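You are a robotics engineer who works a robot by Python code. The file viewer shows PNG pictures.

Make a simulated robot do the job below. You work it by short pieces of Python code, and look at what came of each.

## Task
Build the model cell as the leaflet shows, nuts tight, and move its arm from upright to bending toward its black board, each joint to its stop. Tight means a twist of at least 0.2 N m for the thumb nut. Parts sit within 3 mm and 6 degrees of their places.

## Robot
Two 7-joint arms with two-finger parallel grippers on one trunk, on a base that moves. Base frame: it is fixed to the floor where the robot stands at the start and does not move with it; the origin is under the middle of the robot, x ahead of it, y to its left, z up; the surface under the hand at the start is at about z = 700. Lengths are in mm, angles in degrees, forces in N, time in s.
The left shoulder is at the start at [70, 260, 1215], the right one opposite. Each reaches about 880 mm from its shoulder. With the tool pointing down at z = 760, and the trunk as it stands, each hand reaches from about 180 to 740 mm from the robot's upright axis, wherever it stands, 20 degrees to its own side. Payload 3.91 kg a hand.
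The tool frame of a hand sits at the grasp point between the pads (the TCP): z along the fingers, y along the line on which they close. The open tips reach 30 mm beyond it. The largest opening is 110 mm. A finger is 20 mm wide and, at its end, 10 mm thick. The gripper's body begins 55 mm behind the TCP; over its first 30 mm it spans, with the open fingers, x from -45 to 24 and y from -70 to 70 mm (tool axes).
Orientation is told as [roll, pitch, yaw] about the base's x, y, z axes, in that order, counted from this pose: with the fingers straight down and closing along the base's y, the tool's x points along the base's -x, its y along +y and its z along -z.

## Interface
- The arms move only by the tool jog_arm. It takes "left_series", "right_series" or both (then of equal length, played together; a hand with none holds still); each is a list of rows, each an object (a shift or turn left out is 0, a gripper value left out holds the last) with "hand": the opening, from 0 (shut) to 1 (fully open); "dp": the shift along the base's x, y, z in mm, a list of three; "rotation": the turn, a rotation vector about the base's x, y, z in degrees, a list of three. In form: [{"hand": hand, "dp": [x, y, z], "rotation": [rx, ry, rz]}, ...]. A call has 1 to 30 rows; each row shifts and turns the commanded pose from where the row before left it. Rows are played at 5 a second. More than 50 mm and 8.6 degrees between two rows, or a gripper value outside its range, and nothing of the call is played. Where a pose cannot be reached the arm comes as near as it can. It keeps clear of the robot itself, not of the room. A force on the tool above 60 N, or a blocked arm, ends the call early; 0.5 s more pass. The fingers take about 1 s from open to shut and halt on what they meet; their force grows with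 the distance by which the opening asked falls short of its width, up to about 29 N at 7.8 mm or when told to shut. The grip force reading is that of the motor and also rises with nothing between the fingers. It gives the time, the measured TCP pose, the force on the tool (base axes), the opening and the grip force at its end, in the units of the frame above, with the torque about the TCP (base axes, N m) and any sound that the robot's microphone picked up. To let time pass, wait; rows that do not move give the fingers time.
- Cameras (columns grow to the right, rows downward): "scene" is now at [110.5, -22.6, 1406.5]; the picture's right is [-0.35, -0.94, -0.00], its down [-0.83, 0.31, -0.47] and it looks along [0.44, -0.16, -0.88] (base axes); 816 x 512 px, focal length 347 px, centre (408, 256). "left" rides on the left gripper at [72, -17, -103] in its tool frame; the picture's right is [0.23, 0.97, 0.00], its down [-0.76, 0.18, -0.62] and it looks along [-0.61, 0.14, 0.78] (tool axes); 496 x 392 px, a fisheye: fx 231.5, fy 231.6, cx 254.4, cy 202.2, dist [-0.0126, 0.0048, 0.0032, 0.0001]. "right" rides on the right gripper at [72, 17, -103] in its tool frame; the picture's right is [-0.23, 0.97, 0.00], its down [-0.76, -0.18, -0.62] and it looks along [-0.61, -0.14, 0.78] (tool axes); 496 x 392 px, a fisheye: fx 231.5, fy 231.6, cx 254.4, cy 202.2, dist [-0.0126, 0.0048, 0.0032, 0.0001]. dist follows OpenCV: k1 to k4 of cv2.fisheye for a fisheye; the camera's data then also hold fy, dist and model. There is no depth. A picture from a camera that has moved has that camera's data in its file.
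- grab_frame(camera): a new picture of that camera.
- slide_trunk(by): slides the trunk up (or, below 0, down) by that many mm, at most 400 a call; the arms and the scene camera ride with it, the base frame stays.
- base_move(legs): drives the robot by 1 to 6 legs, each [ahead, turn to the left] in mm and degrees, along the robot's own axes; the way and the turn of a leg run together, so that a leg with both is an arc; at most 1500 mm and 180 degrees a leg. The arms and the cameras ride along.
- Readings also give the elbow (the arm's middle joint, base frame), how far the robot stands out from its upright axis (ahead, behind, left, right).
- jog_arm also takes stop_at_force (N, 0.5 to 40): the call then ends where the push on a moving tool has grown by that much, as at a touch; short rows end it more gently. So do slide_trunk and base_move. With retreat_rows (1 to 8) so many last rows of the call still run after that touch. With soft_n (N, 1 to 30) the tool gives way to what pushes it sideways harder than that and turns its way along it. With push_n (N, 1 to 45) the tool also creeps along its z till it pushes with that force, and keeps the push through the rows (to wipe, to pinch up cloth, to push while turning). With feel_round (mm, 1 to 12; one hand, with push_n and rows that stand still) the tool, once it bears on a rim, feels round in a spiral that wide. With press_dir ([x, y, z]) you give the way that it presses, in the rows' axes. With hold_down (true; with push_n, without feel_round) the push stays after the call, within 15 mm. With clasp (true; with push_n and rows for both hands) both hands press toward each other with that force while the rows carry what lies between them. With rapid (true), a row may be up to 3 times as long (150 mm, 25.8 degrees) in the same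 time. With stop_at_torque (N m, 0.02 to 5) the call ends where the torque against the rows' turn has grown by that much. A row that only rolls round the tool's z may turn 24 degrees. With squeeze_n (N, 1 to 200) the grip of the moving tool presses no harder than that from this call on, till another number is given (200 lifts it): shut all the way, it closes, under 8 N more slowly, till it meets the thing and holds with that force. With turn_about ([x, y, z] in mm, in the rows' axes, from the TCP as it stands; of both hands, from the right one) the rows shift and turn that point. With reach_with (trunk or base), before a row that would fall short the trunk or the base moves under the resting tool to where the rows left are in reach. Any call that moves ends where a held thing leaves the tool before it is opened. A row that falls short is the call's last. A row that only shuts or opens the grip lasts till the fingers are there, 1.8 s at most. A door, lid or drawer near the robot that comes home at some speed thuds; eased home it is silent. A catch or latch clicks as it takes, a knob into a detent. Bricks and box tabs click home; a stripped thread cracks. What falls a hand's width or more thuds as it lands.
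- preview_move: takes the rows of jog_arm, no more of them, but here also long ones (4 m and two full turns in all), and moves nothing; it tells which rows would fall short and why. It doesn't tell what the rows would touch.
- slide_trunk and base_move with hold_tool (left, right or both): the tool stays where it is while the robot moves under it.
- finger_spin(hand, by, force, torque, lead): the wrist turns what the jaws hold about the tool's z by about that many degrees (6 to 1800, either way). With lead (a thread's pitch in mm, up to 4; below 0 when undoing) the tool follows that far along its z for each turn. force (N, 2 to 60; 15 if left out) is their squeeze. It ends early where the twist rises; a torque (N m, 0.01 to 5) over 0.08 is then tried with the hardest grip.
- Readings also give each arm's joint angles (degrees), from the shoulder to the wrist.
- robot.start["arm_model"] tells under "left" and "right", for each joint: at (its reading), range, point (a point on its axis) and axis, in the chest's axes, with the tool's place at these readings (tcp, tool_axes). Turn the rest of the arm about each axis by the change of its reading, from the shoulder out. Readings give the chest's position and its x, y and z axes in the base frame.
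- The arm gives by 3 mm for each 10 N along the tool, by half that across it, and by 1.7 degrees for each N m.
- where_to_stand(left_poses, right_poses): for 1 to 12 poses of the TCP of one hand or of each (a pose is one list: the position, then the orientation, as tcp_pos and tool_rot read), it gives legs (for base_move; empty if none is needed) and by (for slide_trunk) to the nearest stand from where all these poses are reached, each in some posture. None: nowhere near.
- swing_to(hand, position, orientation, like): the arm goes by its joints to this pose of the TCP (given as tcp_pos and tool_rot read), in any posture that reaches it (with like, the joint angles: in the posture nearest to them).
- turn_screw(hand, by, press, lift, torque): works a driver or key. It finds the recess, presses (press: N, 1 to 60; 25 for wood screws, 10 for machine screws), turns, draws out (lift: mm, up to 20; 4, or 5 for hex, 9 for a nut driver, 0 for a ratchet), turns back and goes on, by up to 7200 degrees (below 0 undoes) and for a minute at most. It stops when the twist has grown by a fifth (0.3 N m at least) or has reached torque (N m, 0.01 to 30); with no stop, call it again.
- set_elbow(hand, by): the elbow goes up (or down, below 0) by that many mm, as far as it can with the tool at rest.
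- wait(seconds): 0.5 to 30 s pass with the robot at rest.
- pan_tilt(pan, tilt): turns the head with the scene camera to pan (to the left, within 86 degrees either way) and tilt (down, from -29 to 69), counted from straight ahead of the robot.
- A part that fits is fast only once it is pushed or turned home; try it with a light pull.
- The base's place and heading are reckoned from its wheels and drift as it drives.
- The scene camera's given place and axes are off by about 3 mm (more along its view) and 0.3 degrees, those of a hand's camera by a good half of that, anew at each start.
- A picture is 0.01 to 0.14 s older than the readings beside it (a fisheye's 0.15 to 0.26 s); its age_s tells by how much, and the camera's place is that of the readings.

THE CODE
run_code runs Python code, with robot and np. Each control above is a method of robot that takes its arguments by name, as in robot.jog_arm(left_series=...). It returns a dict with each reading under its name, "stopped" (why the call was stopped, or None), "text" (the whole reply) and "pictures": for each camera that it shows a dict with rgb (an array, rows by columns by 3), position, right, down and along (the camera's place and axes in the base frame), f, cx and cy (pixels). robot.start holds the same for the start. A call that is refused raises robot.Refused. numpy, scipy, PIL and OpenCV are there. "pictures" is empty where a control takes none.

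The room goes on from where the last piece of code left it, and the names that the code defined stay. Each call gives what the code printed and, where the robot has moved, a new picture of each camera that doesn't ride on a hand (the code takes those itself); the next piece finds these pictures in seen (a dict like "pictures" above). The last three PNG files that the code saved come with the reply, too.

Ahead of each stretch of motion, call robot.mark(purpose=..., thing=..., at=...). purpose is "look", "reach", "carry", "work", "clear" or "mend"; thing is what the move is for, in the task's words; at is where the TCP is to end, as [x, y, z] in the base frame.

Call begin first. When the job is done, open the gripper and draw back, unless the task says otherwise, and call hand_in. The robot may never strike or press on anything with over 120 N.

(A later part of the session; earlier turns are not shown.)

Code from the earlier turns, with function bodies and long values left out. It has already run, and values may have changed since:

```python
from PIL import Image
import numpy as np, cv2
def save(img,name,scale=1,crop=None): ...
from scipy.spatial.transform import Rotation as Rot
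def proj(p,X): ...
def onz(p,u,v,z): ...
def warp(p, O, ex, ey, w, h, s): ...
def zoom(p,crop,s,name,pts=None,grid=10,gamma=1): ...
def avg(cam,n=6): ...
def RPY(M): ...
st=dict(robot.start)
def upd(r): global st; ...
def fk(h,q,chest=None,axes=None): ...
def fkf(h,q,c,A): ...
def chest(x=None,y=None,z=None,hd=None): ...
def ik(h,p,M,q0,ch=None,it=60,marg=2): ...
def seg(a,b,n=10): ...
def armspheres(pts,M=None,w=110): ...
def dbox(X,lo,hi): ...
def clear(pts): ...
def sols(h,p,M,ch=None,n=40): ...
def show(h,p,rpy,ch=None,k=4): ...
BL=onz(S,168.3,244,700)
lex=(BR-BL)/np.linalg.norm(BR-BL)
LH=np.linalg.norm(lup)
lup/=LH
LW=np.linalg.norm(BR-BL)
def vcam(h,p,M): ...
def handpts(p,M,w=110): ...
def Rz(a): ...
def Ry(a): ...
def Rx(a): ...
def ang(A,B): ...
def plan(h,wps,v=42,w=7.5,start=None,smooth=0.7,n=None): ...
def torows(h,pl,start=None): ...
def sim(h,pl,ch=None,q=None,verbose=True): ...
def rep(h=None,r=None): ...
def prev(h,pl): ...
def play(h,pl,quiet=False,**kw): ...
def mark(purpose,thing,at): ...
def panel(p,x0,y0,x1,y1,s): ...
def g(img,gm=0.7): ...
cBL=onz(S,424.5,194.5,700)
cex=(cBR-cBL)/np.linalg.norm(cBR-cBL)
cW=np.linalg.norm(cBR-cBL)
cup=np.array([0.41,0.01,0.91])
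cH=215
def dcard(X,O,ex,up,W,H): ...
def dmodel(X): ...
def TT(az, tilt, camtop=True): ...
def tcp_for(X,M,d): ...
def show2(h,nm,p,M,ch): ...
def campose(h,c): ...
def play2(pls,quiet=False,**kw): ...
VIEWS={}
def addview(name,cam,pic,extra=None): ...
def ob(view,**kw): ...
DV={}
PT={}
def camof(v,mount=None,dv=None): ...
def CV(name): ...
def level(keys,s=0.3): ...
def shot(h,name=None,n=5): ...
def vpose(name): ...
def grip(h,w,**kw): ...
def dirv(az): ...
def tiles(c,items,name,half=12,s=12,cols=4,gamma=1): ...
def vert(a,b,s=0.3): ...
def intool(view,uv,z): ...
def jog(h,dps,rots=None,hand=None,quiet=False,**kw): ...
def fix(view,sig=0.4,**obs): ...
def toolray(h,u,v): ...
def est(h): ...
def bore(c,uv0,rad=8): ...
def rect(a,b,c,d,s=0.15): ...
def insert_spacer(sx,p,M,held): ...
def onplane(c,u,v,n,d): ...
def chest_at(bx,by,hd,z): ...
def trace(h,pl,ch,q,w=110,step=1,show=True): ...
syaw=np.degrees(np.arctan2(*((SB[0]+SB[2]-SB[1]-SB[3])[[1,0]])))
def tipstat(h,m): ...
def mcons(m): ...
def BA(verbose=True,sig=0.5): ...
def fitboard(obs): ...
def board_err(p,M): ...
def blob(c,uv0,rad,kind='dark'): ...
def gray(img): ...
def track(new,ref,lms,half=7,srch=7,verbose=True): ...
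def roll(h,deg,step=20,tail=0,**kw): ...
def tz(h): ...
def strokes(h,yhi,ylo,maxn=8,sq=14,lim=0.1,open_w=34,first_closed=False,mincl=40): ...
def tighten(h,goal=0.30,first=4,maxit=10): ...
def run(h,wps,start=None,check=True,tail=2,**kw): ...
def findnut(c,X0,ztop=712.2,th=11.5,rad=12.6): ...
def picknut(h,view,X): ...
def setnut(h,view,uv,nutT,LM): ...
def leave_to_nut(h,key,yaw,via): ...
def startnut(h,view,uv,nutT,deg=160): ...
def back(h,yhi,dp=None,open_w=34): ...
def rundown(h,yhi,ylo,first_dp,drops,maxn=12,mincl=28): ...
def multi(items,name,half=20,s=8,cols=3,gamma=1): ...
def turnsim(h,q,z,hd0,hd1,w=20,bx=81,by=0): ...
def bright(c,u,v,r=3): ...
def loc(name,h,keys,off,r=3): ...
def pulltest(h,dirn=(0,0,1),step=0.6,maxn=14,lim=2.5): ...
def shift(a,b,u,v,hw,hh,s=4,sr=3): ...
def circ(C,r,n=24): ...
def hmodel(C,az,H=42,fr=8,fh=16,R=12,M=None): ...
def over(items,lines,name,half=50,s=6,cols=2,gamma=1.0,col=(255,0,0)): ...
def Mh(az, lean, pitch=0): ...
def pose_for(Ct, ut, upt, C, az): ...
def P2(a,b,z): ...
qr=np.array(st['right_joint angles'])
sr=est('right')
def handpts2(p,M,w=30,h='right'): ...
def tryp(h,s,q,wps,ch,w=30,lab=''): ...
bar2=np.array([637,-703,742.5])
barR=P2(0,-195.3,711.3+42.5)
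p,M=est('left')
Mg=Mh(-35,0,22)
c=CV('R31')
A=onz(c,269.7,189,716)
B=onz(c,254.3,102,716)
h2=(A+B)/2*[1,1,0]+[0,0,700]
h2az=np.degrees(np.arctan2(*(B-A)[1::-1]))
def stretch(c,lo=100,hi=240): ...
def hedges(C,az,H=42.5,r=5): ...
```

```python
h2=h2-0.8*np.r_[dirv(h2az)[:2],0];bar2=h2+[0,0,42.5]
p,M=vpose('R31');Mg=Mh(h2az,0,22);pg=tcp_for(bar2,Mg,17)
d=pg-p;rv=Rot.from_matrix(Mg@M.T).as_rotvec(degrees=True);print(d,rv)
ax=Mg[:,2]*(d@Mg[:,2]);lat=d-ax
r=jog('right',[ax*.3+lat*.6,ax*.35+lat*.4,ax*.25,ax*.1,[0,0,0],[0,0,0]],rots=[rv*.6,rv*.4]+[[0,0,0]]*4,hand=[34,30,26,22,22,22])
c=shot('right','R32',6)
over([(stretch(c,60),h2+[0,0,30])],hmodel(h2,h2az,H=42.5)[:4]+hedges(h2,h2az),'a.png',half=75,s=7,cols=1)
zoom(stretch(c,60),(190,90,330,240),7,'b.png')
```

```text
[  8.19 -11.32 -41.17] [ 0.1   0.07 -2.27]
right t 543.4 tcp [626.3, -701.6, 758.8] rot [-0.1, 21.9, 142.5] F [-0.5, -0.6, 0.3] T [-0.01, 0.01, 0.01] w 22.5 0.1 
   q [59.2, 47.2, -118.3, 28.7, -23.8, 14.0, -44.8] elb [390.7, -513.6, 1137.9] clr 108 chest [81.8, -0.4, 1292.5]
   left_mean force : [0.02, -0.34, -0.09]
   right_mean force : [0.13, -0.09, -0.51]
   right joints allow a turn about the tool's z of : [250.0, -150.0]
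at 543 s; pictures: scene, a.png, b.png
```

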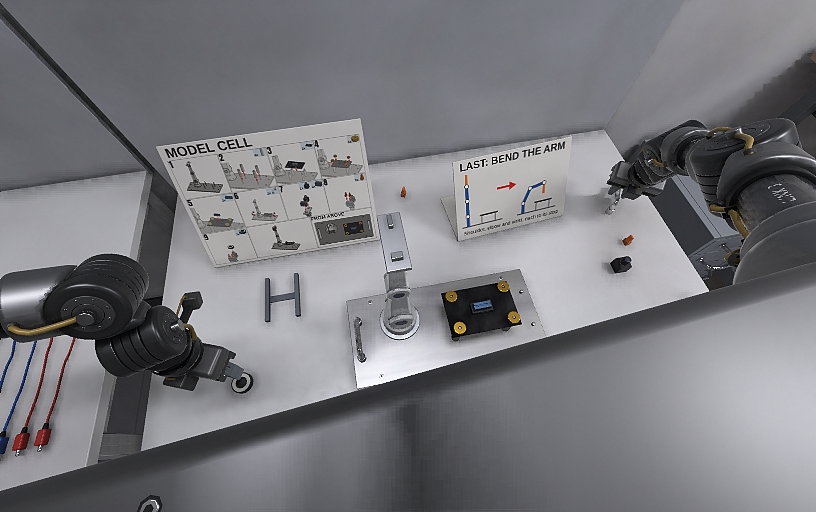

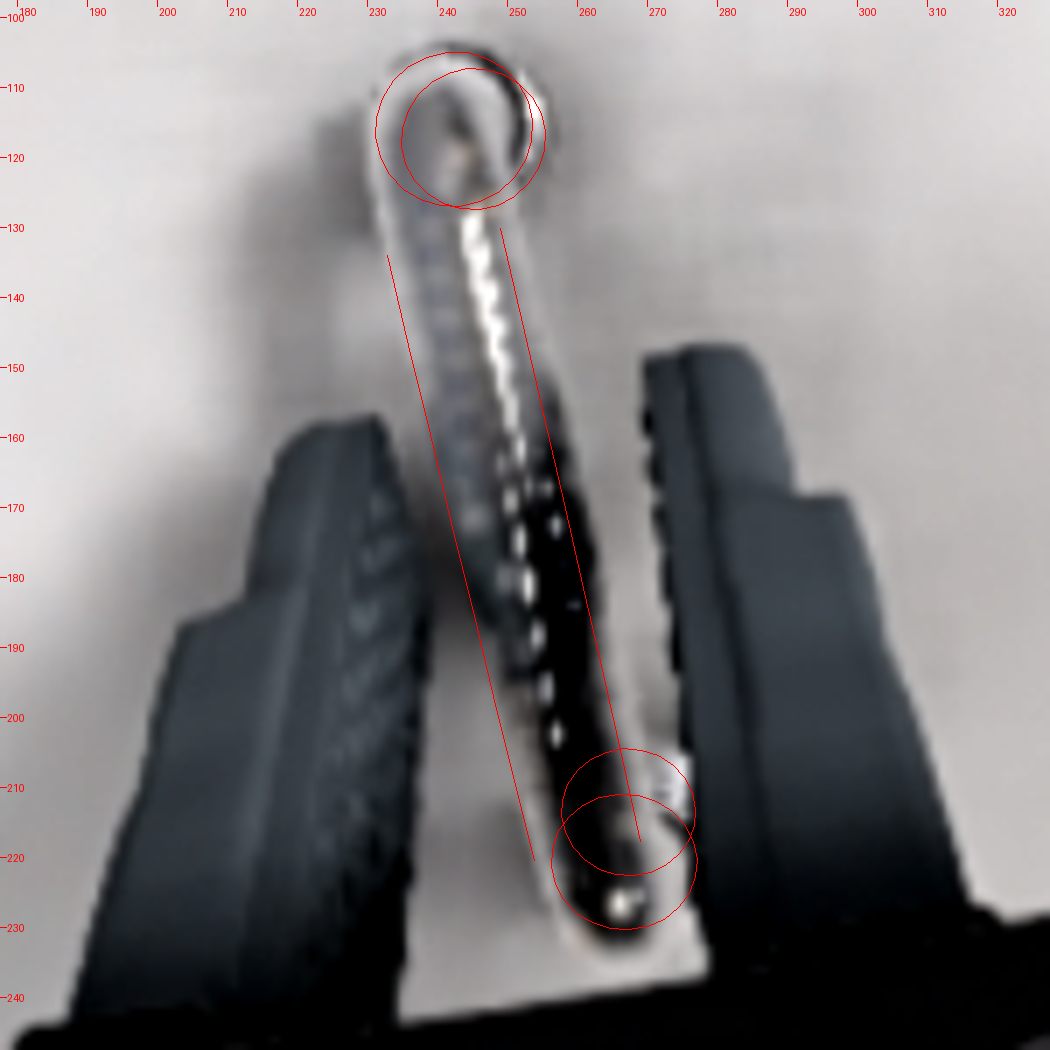

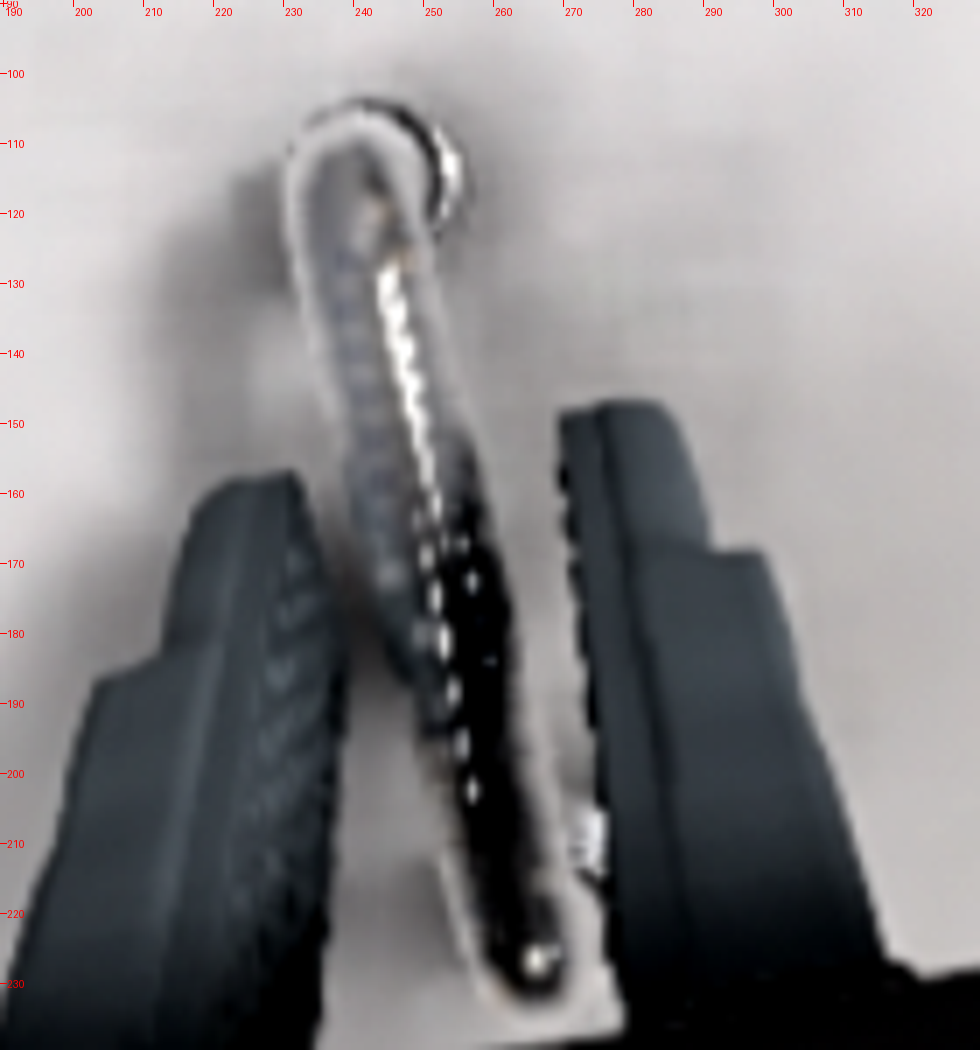

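```python
E=[intool('R32',u,742.5) for u in [(247.7,160),(243,140),(255.2,190)]];print(np.round(E,2))
dy=np.mean(E,0)[1];p,M=vpose('R32')
if abs(dy)>0.6: jog('right',[M[:,1]*dy],quiet=True)
r=grip('right',0)
c=shot('right','R33',6)
over([(stretch(c,60),h2+[0,0,30])],hmodel(h2,h2az,H=42.5)[:4]+hedges(h2,h2az),'a.png',half=75,s=7,cols=1)
zoom(stretch(c,60),(215,90,285,160),14,'b.png')
```

```text
[[ 8.76 -1.54 21.94]
 [20.29 -1.63 26.55]
 [-8.98 -1.12 14.84]]
right t 544.7 tcp [627.1, -699.4, 758.2] rot [-0.1, 22.0, 142.5] F [-0.7, -0.3, 0.7] T [-0.04, -0.02, -0.01] w 10.8 29.2 
   q [59.3, 47.3, -118.2, 29.1, -23.8, 13.6, -44.8] elb [390.4, -515.9, 1136.7] clr 107 chest [81.8, -0.1, 1292.5]
   left_mean force : [0.1, -0.09, 0.0]
   right_mean force : [-0.38, 0.07, -0.2]
   right joints allow a turn about the tool's z of : [300.0, -150.0]
at 545 s; pictures: scene, a.png, b.png
```

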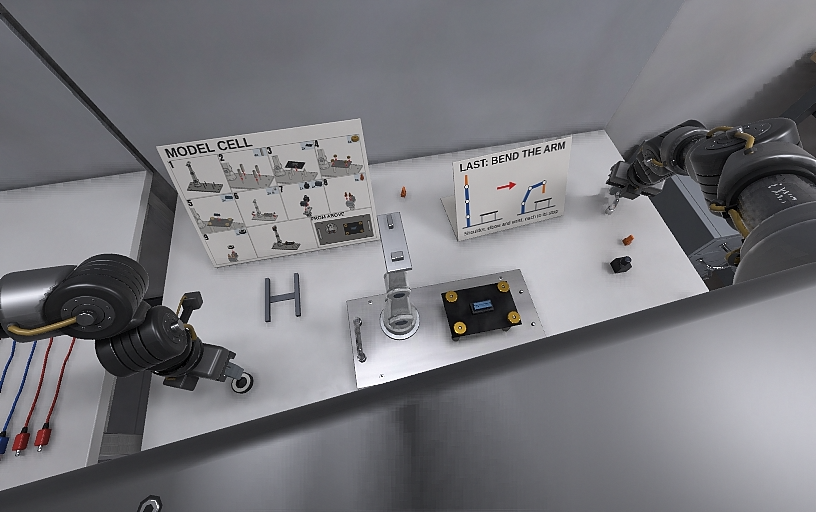

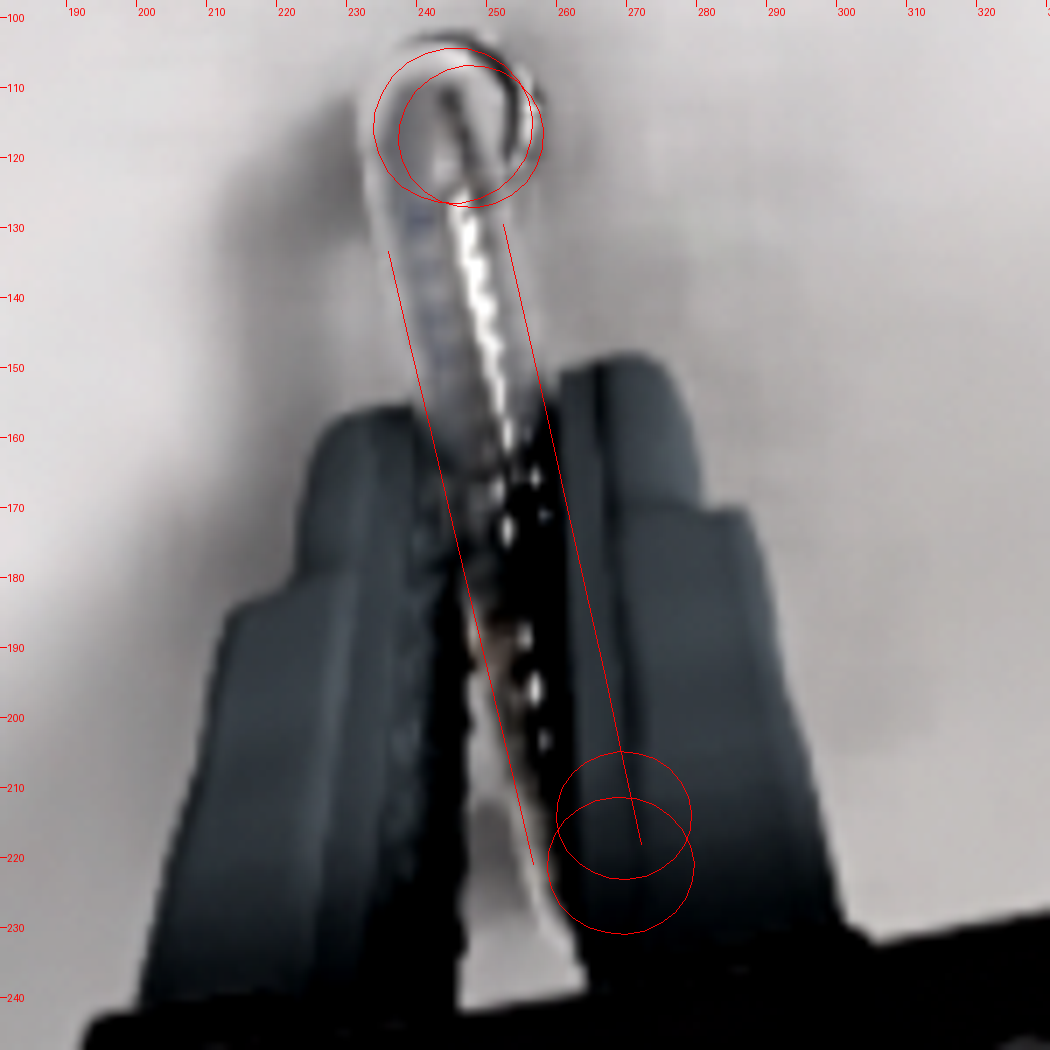

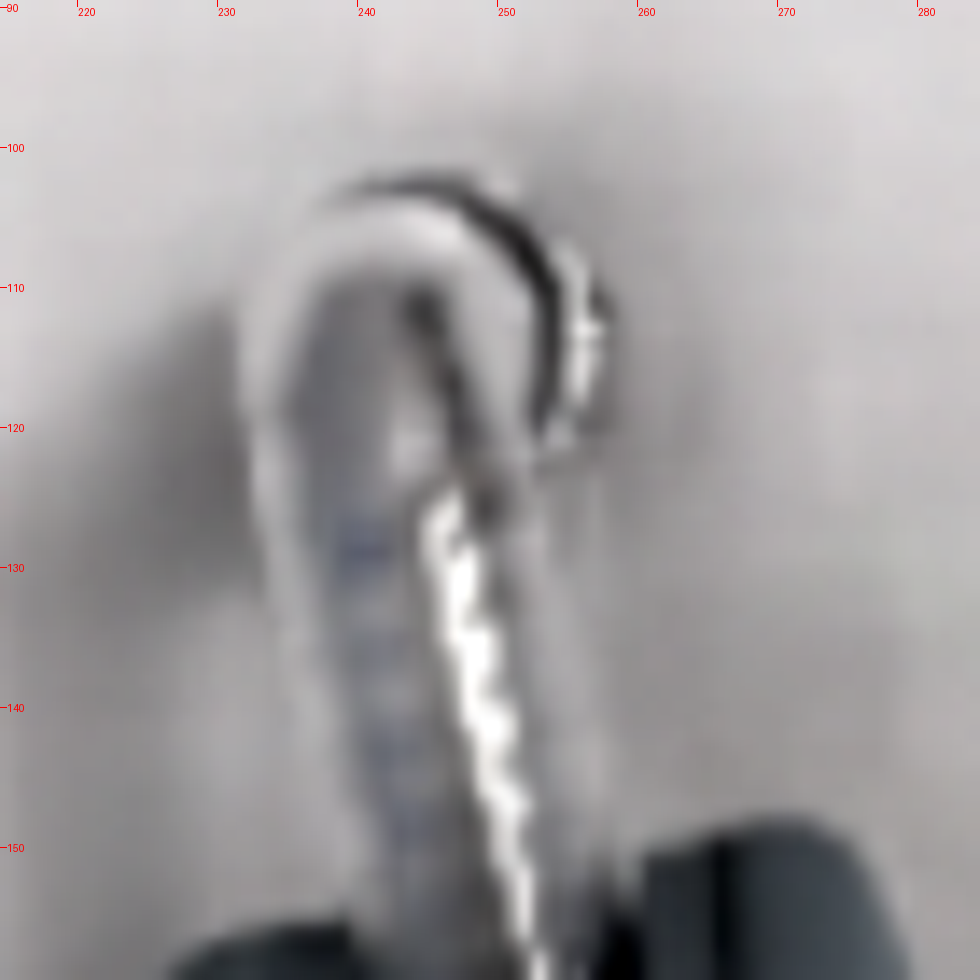

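```python
p,M=vpose('R33');hup2=M.T@[0,0,1.]
hF2=intool('R33',(244.6,113.8),716)-16*hup2;hu2=M.T@np.r_[dirv(h2az)[:2],0];print(hF2,hu2,hup2);hu2[1]=0;hu2/=np.linalg.norm(hu2)
hC2=hF2-40*hu2;print(hC2,hC2+42.5*hup2)
pinCR=P2(0.0,-195.3,711.3)
pp,M2=pose_for(hC2,hu2,hup2,pinCR,syaw+0.1);print(pp,RPY(M2))
mark('carry','handle',pp)
r=run('right',[(p+[-3,3,50],None,None,30),(p+[-50,50,95],None,None),(pp+[25,-50,85],M2,None),(pp+[0,-8,50],M2,None,30),(pp+[0,-6,32],M2,None,15)],v=42)
c=shot('right','R34',6);save(c['rgb'],'a.png',2)
tiles(c,[(k,PT[k]) for k in['scrFR','pinRF','plateFR','stud_FR_t','stud_FL_t','stud_NR_t']],'b.png',half=12,s=14,cols=3)
```

```text
[21.56  0.13 71.59] [ 0.93 -0.01  0.37] [ 0.37  0.   -0.93]
[-15.54   0.13  56.62] [ 0.37  0.13 17.21]
[ 387.62 -347.52  769.62] [  0.01  21.97 176.94]
sim 16 rows; arm clr 110 hand clr 64 err 0.1 [  57.   65. -125.  128.   -5.  -59.  -68.] [ 304. -588. 1177.]
right t 548.4 tcp [387.1, -351.1, 801.8] rot [0.4, 22.0, 177.1] F [-0.1, 0.5, -0.6] T [0.02, -0.02, 0.02] w 10.8 28.8 
   q [56.1, 64.7, -124.1, 127.9, -6.3, -60.3, -67.2] elb [306.8, -586.0, 1174.3] clr 233 chest [81.4, -0.1, 1291.1]
   left_mean force : [0.04, 0.05, 0.0]
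   right_mean force : [0.16, -0.24, -0.96]
   right joints allow a turn about the tool's z of : [240.0, -100.0]
at 548 s; pictures: scene, a.png, b.png
```

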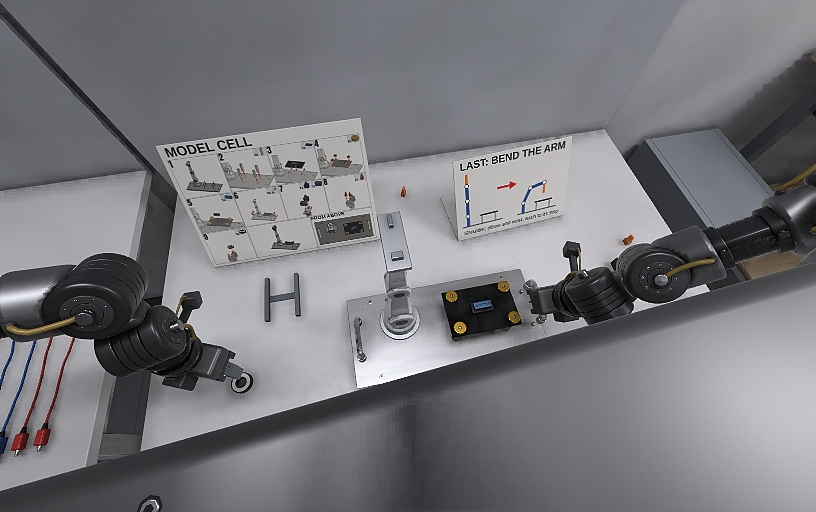

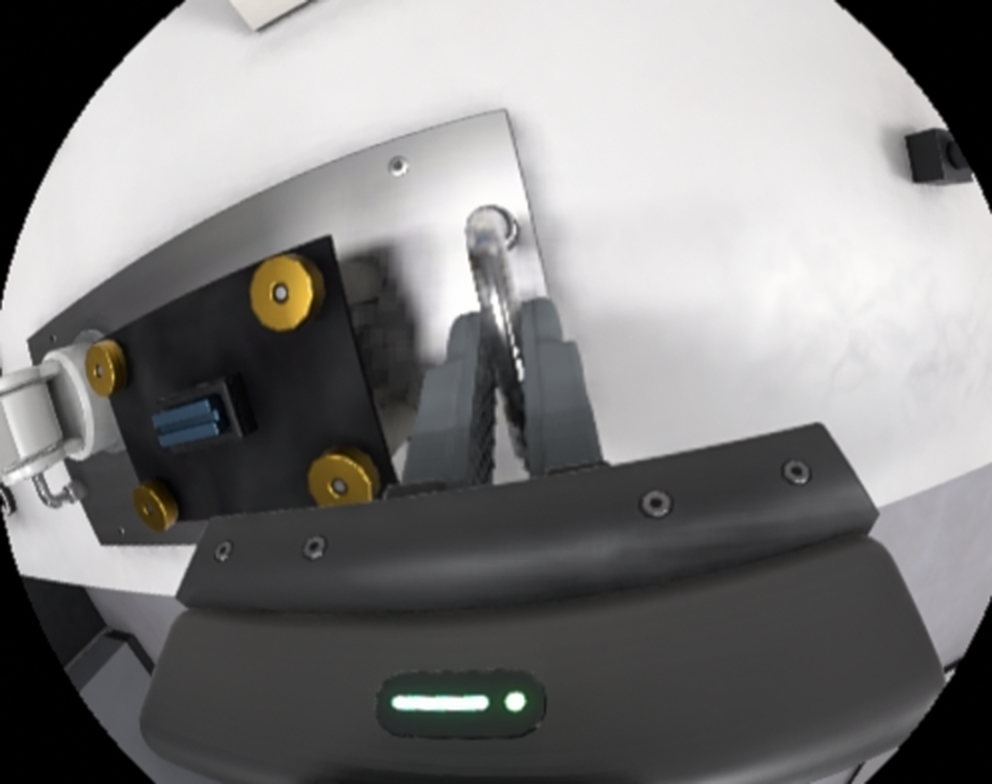

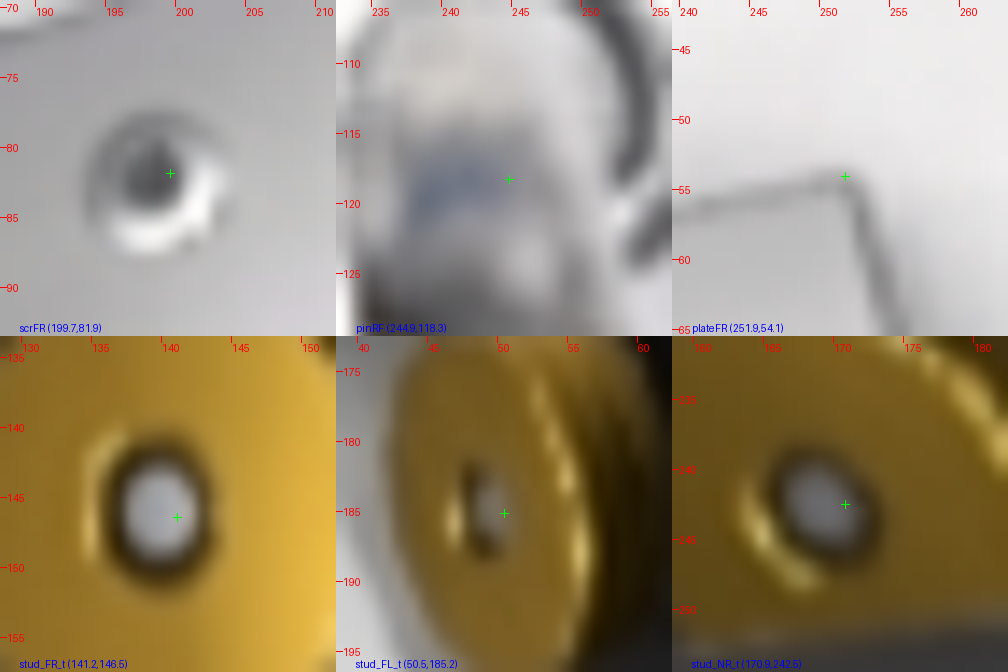

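```python
VIEWS['R34']['sig']=[3,3,1.5,.15,.15,.4]
p,M=fix('R34',scrFR=(198.6,82.4),plateFR=(252.2,54.7),stud_FR_t=(140,146),stud_FL_t=(49.6,184.8),stud_NR_t=(169.3,242.3))
d=pp-p;rv=Rot.from_matrix(M2@M.T).as_rotvec(degrees=True);print(p,d,rv)
d1=d+[0,0,11]
mark('work','handle',pp)
r=jog('right',[d1*[.6,.6,.45],d1*[.4,.4,.35],d1*[0,0,.2],[0,0,0],[0,0,0]],rots=[rv*.5,rv*.5,[0,0,0],[0,0,0],[0,0,0]],quiet=True)
p,M=loc('R35','right',['stud_FR_t','stud_NR_t'],[0,0,0],4)
d=pp-p;print(d)
tiles(CV('R35'),[(k,PT[k]) for k in['scrFR','pinRF','plateFR','stud_FR_t','stud_FL_t','stud_NR_t']],'b.png',half=12,s=14,cols=3)
```

```text
fix R34 [-0.02 -0.93 -0.2  -0.06 -0.1   0.3 ] res [ 0.5 -0.4 -0.7 -0.2  0.1  0.4  0.1 -0.3  0.   0.2]
[ 386.84 -352.65  801.3 ] [  0.78   5.12 -31.68] [ 0.36 -0.01 -0.21]
fix R35 [-0.43  0.96 -1.39 -0.01 -0.    0.01] res [ 0.   0.1 -0.  -0.1]
pose [ 387.34 -347.3   779.1 ] [ -0.15  21.99 176.94]
[ 0.28 -0.23 -9.48]
at 550 s; pictures: scene, b.png
```

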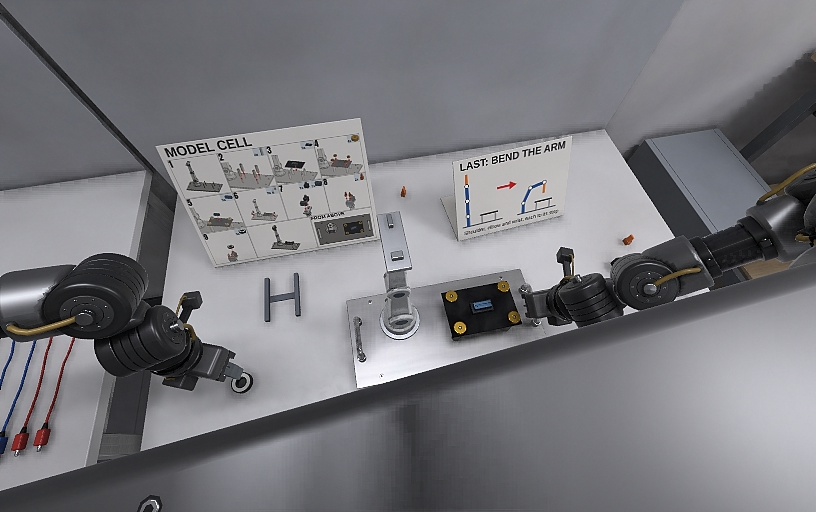

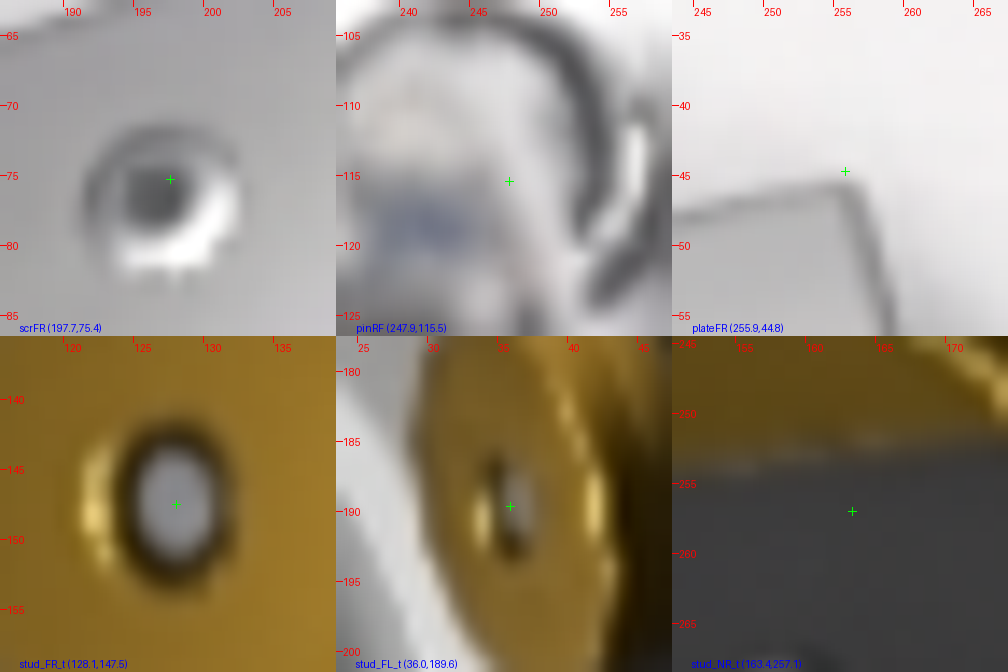

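```python
r=jog('right',[[0,-0.2,-2]]+[[0,0,-2]]*6,stop_at_force=7)
c=shot('right','R36',6)
tiles(c,[(k,PT[k]) for k in['scrFR','pinRF','plateFR','stud_FR_t','stud_FL_t']],'b.png',half=12,s=14,cols=3)
```

```text
right t 551.5 tcp [388.6, -348.4, 770.2] rot [-0.2, 22.2, 176.9] F [2.3, -1.2, -3.2] T [0.06, -0.06, 0.02] w 10.8 28.5 
   q [51.2, 61.8, -123.4, 122.7, 1.5, -58.3, -72.4] elb [307.0, -576.1, 1149.0] clr 226 chest [81.6, -0.6, 1291.0]
STOPPED stopped in row 7 (right hand): the force on the tool changed by as much as was asked; the commanded pose now lies on the row's line, as far along as the tool got
   right joints allow a turn about the tool's z of : [250.0, -110.0]
   heard : snap
   stopped in row 7 (right hand) : the force on the tool changed by as much as was asked; the commanded pose now lies on the row's line, as far along as the tool got
at 552 s; pictures: scene, b.png
```

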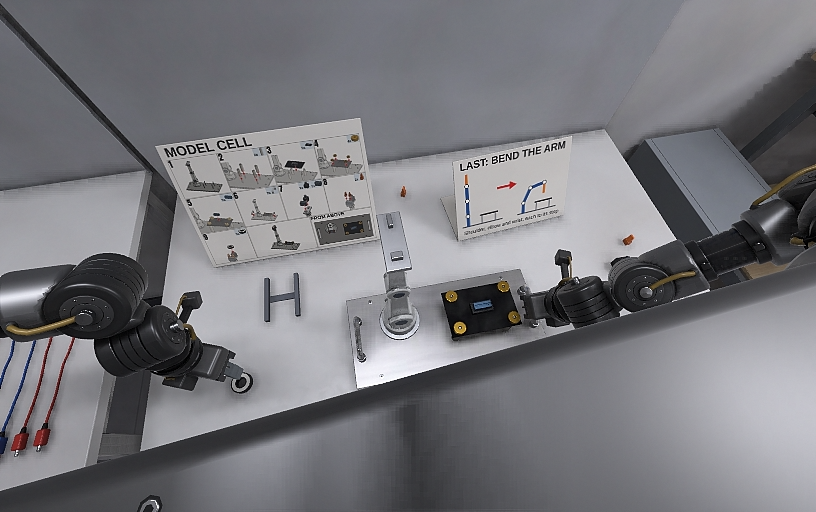

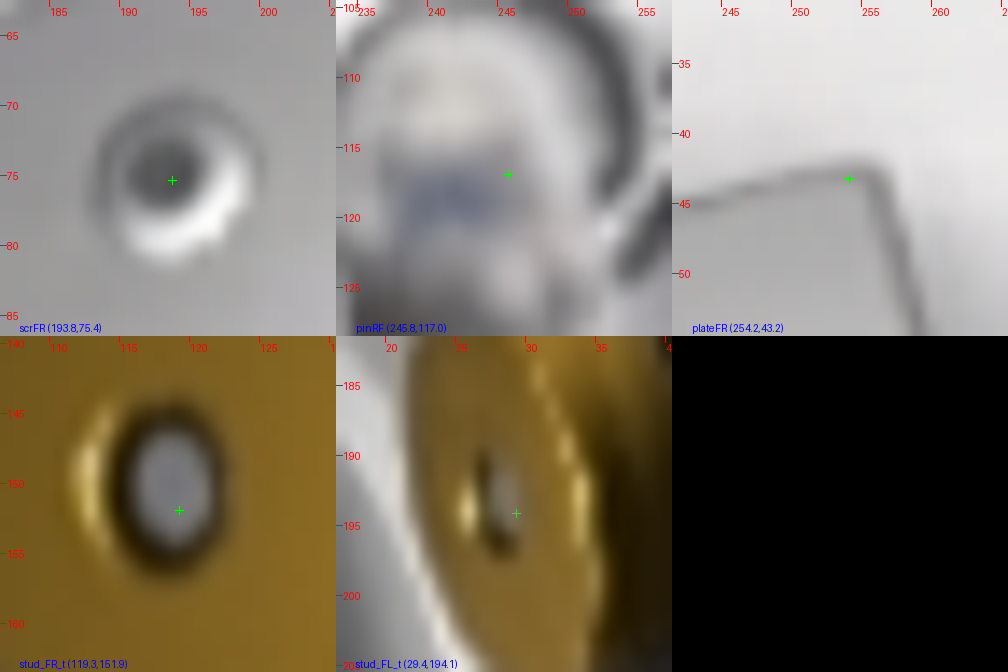

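```python
s=avg('scene',8);addview('S41','scene',s)
def seen_in(X,dmax=450,m=15):
    X=np.array(X,float)
    for v in VIEWS:
        c=CV(v);u=proj(c,X);H,W=c['rgb'].shape[:2];d=X-c['position']
        if m<u[0]<W-m and m<u[1]<H-m and d@c['along']>0 and np.linalg.norm(d)<dmax:
            print(v,u.round(),np.linalg.norm(d).round(),c['position'].round(),v in DV)
Xc=np.array([440,-617,722.]);seen_in(Xc,330);print();seen_in([443,-55,1066],600)
multi([(v,Xc) for v in ['R','R1','R2','R4','L41','L42']],'a.png',half=36,s=6,gamma=0.5)
multi([(v,[443,-55,1066]) for v in ['S','S17','S41','S25']],'b.png',half=45,s=6,cols=2)
```

```text
R1 [207. 169.] 263.0 [ 434. -698.  972.] True
R2 [180. 201.] 186.0 [ 451. -702.  887.] True
R3 [179. 201.] 186.0 [ 451. -702.  886.] True
R25 [360. 229.] 246.0 [ 616. -541.  876.] False
R25g [373. 259.] 220.0 [ 614. -542.  834.] False
L41 [375.  60.] 275.0 [ 514. -435.  915.] False
L42 [395.  67.] 239.0 [ 515. -450.  875.] False
L43 [395.  67.] 238.0 [ 515. -451.  875.] False
R31 [327. 319.] 294.0 [ 632. -719.  921.] False
R32 [336. 348.] 279.0 [ 638. -733.  881.] False
R33 [337. 350.] 279.0 [ 640. -732.  879.] False
R34 [473.  79.] 319.0 [ 415. -370.  922.] True

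S [343. 160.] 474.0 [ 114.  -23. 1406.] True
S6 [343. 160.] 475.0 [ 114.  -23. 1407.] False
R17 [356. 335.] 336.0 [ 226. -201.  855.] True
S17 [369. 250.] 509.0 [ 195.  -23. 1510.] False
R18 [355. 339.] 341.0 [ 227. -200.  846.] True
S18 [369. 250.] 509.0 [ 195.  -23. 1509.] False
R19 [355. 345.] 349.0 [ 226. -200.  834.] False
R20 [353. 370.] 394.0 [ 225. -200.  772.] False
S20 [326. 258.] 574.0 [ 170.  -69. 1570.] False
S25 [326. 259.] 576.0 [ 169.  -69. 1572.] False
S40 [324. 253.] 594.0 [ 166.  -70. 1591.] False
S41 [392. 239.] 485.0 [ 198.  -16. 1482.] False
at 552 s; pictures: a.png, b.png
```

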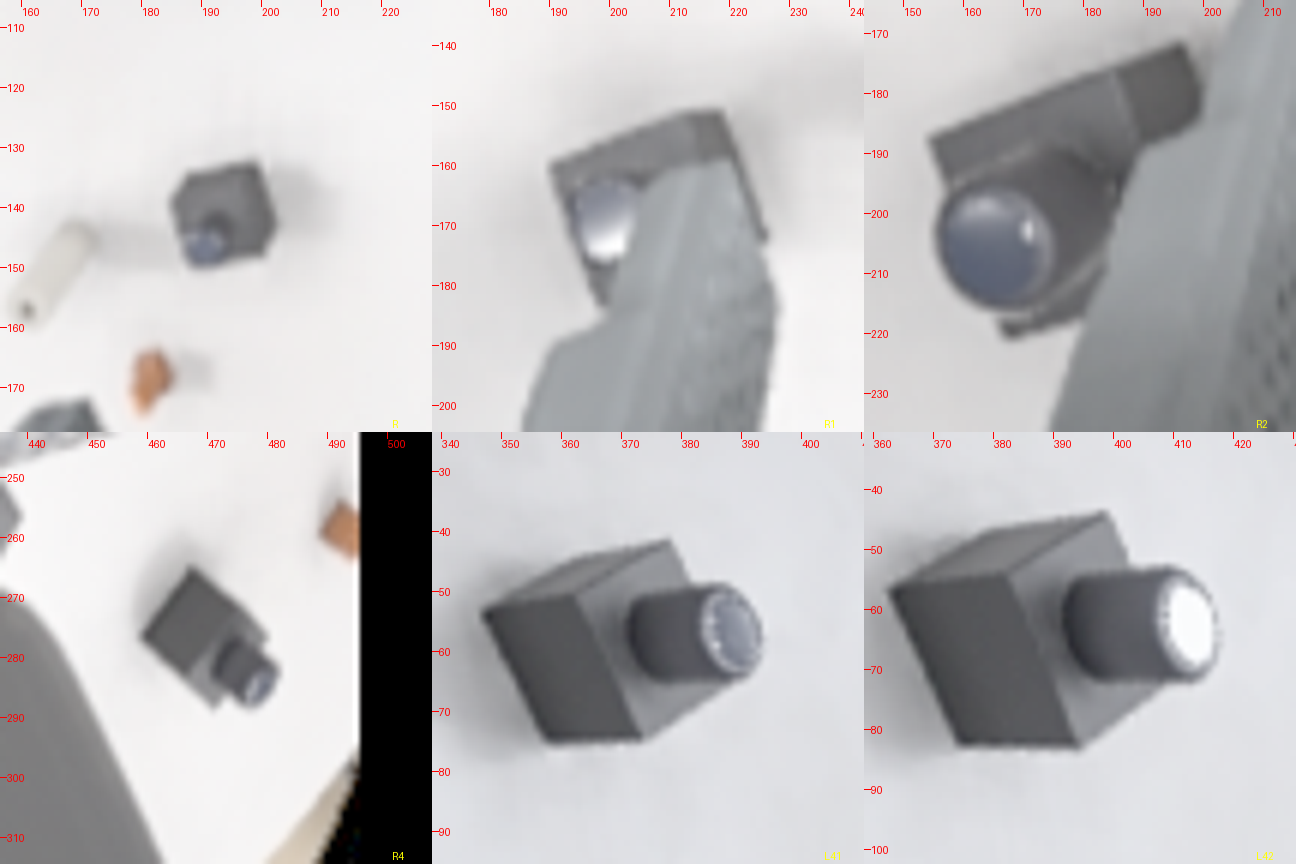

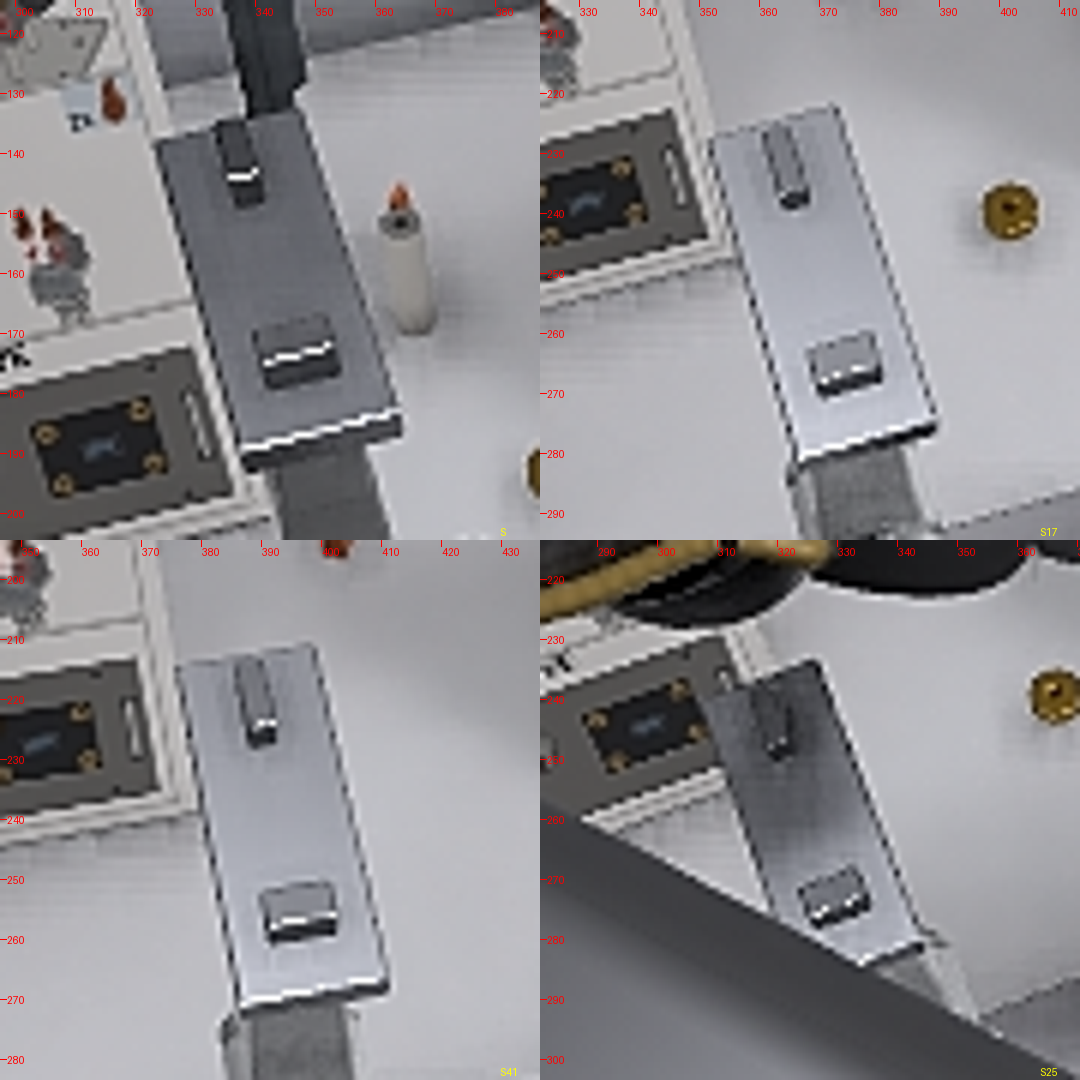

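```python
zoom(CV('L42'),(355,36,425,92),14,'a.png',gamma=0.5)
zoom(CV('R2'),(148,166,208,226),16,'b.png',gamma=0.5)
im=warp(CV('L1'),BL+lup*(LH-118)+lex*(218),lex,-lup,96,90,11)
Image.fromarray((255*(im/255.)**0.6).astype(np.uint8)).save('c.png')
```

```text
at 552 s; pictures: a.png, b.png, c.png
```

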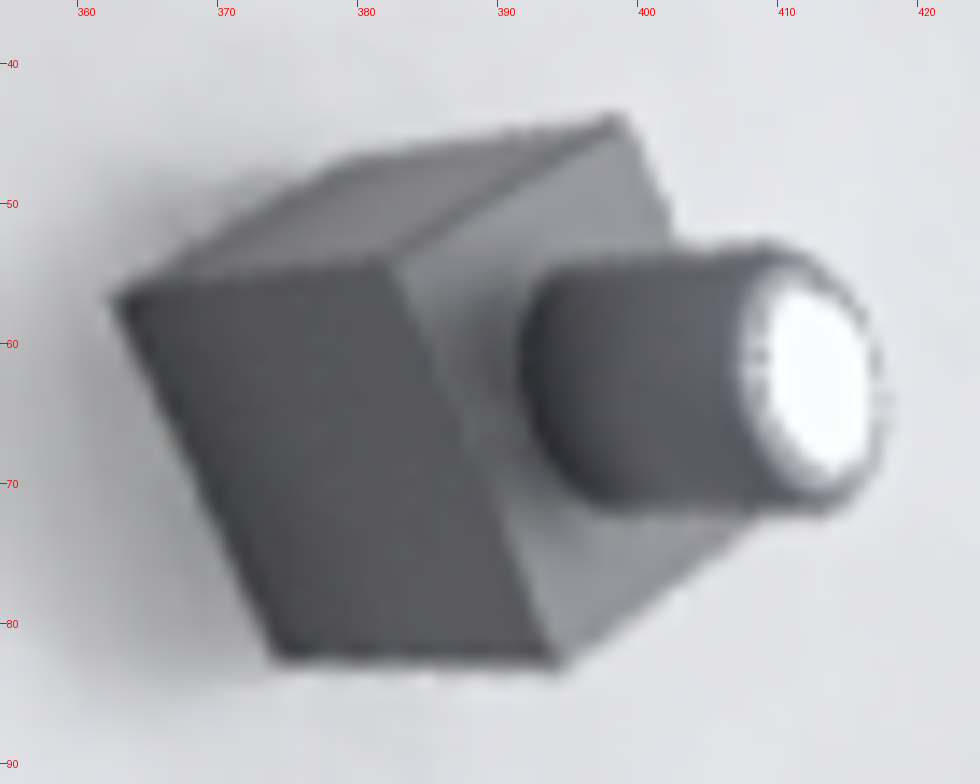

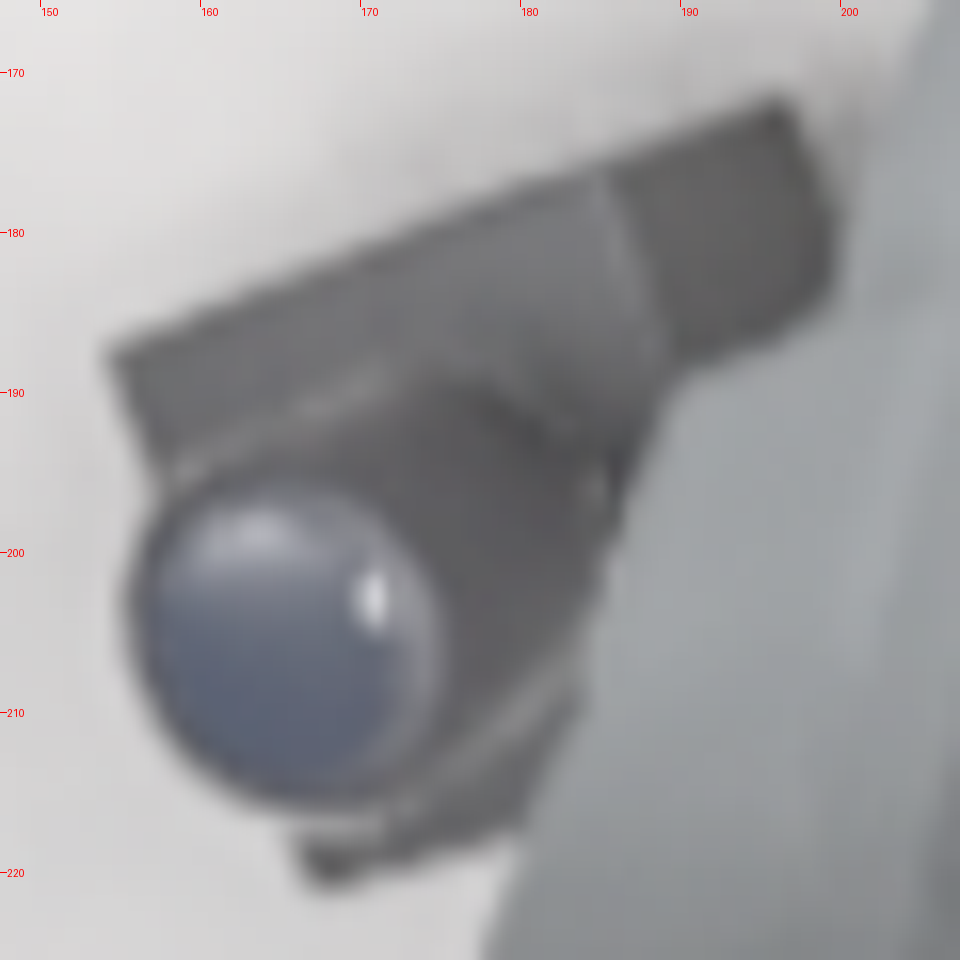

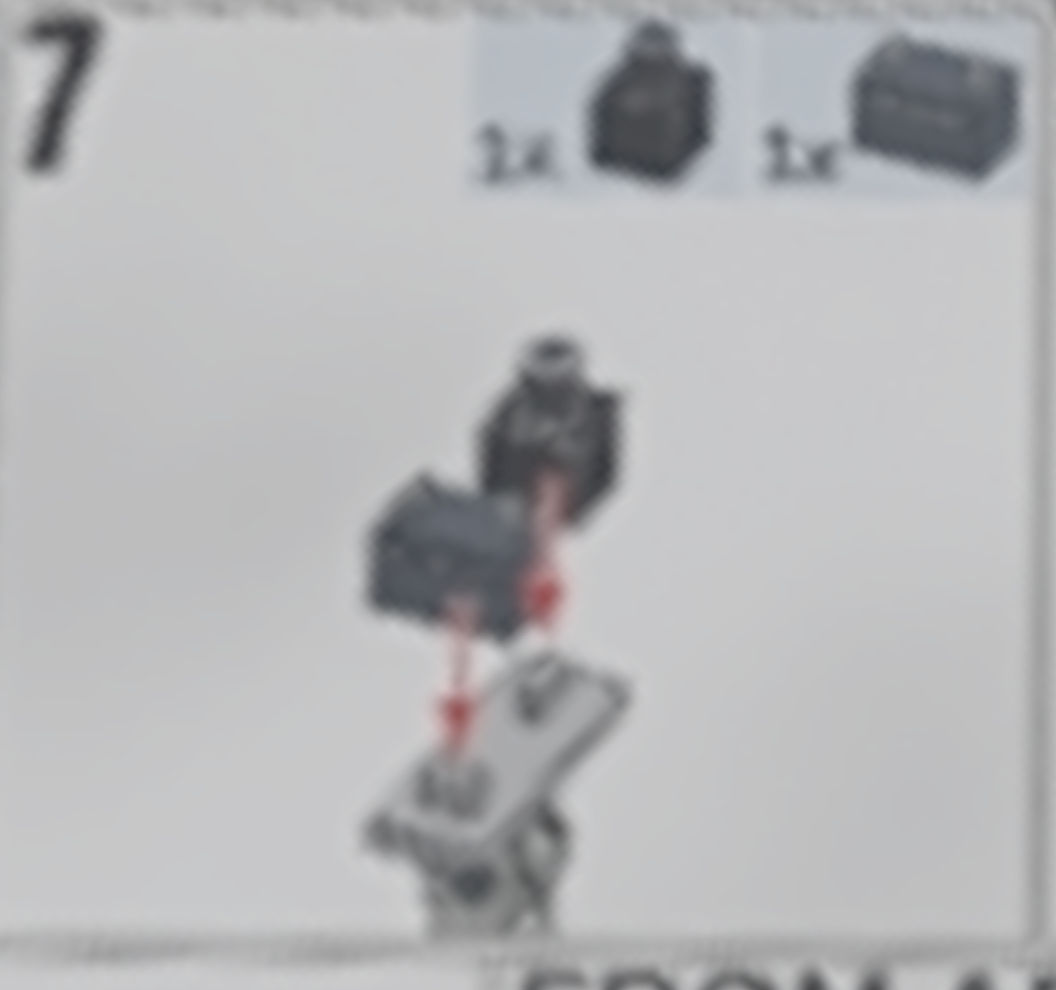

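```python
def boxpts(x,y,z0,az,a,b,h):
    u=np.r_[dirv(az)[:2],0];n=np.cross([0,0,1],u)
    return {(i,j,k):np.array([x,y,z0])+i*a/2*u+j*b/2*n+[0,0,k*h] for i in(-1,1) for j in(-1,1) for k in(0,1)}
def boxlines(B):
    o=[(-1,-1),(1,-1),(1,1),(-1,1),(-1,-1)]
    return [np.array([B[i,j,k] for i,j in o]) for k in(0,1)]+[np.array([B[i,j,0],B[i,j,1]]) for i,j in o[:4]]
c=CV('L42')
for u in [(362,56.7),(374,83),(379.5,46.7)]:print(onz(c,*u,700.6))
for u in [(382.2,54),(394.7,83.6),(399,43.6)]:print(onz(c,*u,727))
for u in [(154,187.3),(185,175.3),(167,221.5)]:print(onz(CV('R2'),*u,727))
print(onz(CV('R2'),196.7,171,700))
multi([(v,Xc) for v in ['R25','R34','S','S40','S17','S20']],'a.png',half=24,s=9,gamma=0.5)
seen_in([305,-736,715],400)
multi([(v,[305,-736,715]) for v in ['R27','L41','L42','S40','R27g','R']],'b.png',half=36,s=6,gamma=0.6)
```

```text
[ 460.07 -602.1   700.6 ]
[ 431.31 -599.96  700.6 ]
[ 457.78 -631.43  700.6 ]
[ 459.75 -602.81  727.  ]
[ 430.34 -601.19  727.  ]
[ 457.98 -631.67  727.  ]
[ 458.14 -603.03  727.  ]
[ 456.15 -632.24  727.  ]
[ 428.9  -600.83  727.  ]
[ 456.14 -632.07  700.  ]
R1 [344. 237.] 290.0 [ 434. -698.  972.] True
R2 [364. 287.] 228.0 [ 451. -702.  887.] True
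R3 [364. 287.] 228.0 [ 451. -702.  886.] True
R25g [423. 292.] 384.0 [ 614. -542.  834.] False
R27 [345. 100.] 178.0 [ 351. -678.  876.] False
R27g [373. 119.] 141.0 [ 352. -676.  834.] False
R30 [451.  41.] 398.0 [ 469. -505.  994.] False
L42 [462. 119.] 389.0 [ 515. -450.  875.] False
L43 [462. 119.] 389.0 [ 515. -451.  875.] False
R31 [438. 303.] 386.0 [ 632. -719.  921.] False
R32 [454. 320.] 372.0 [ 638. -733.  881.] False
R33 [455. 321.] 373.0 [ 640. -732.  879.] False
at 552 s; pictures: a.png, b.png
```

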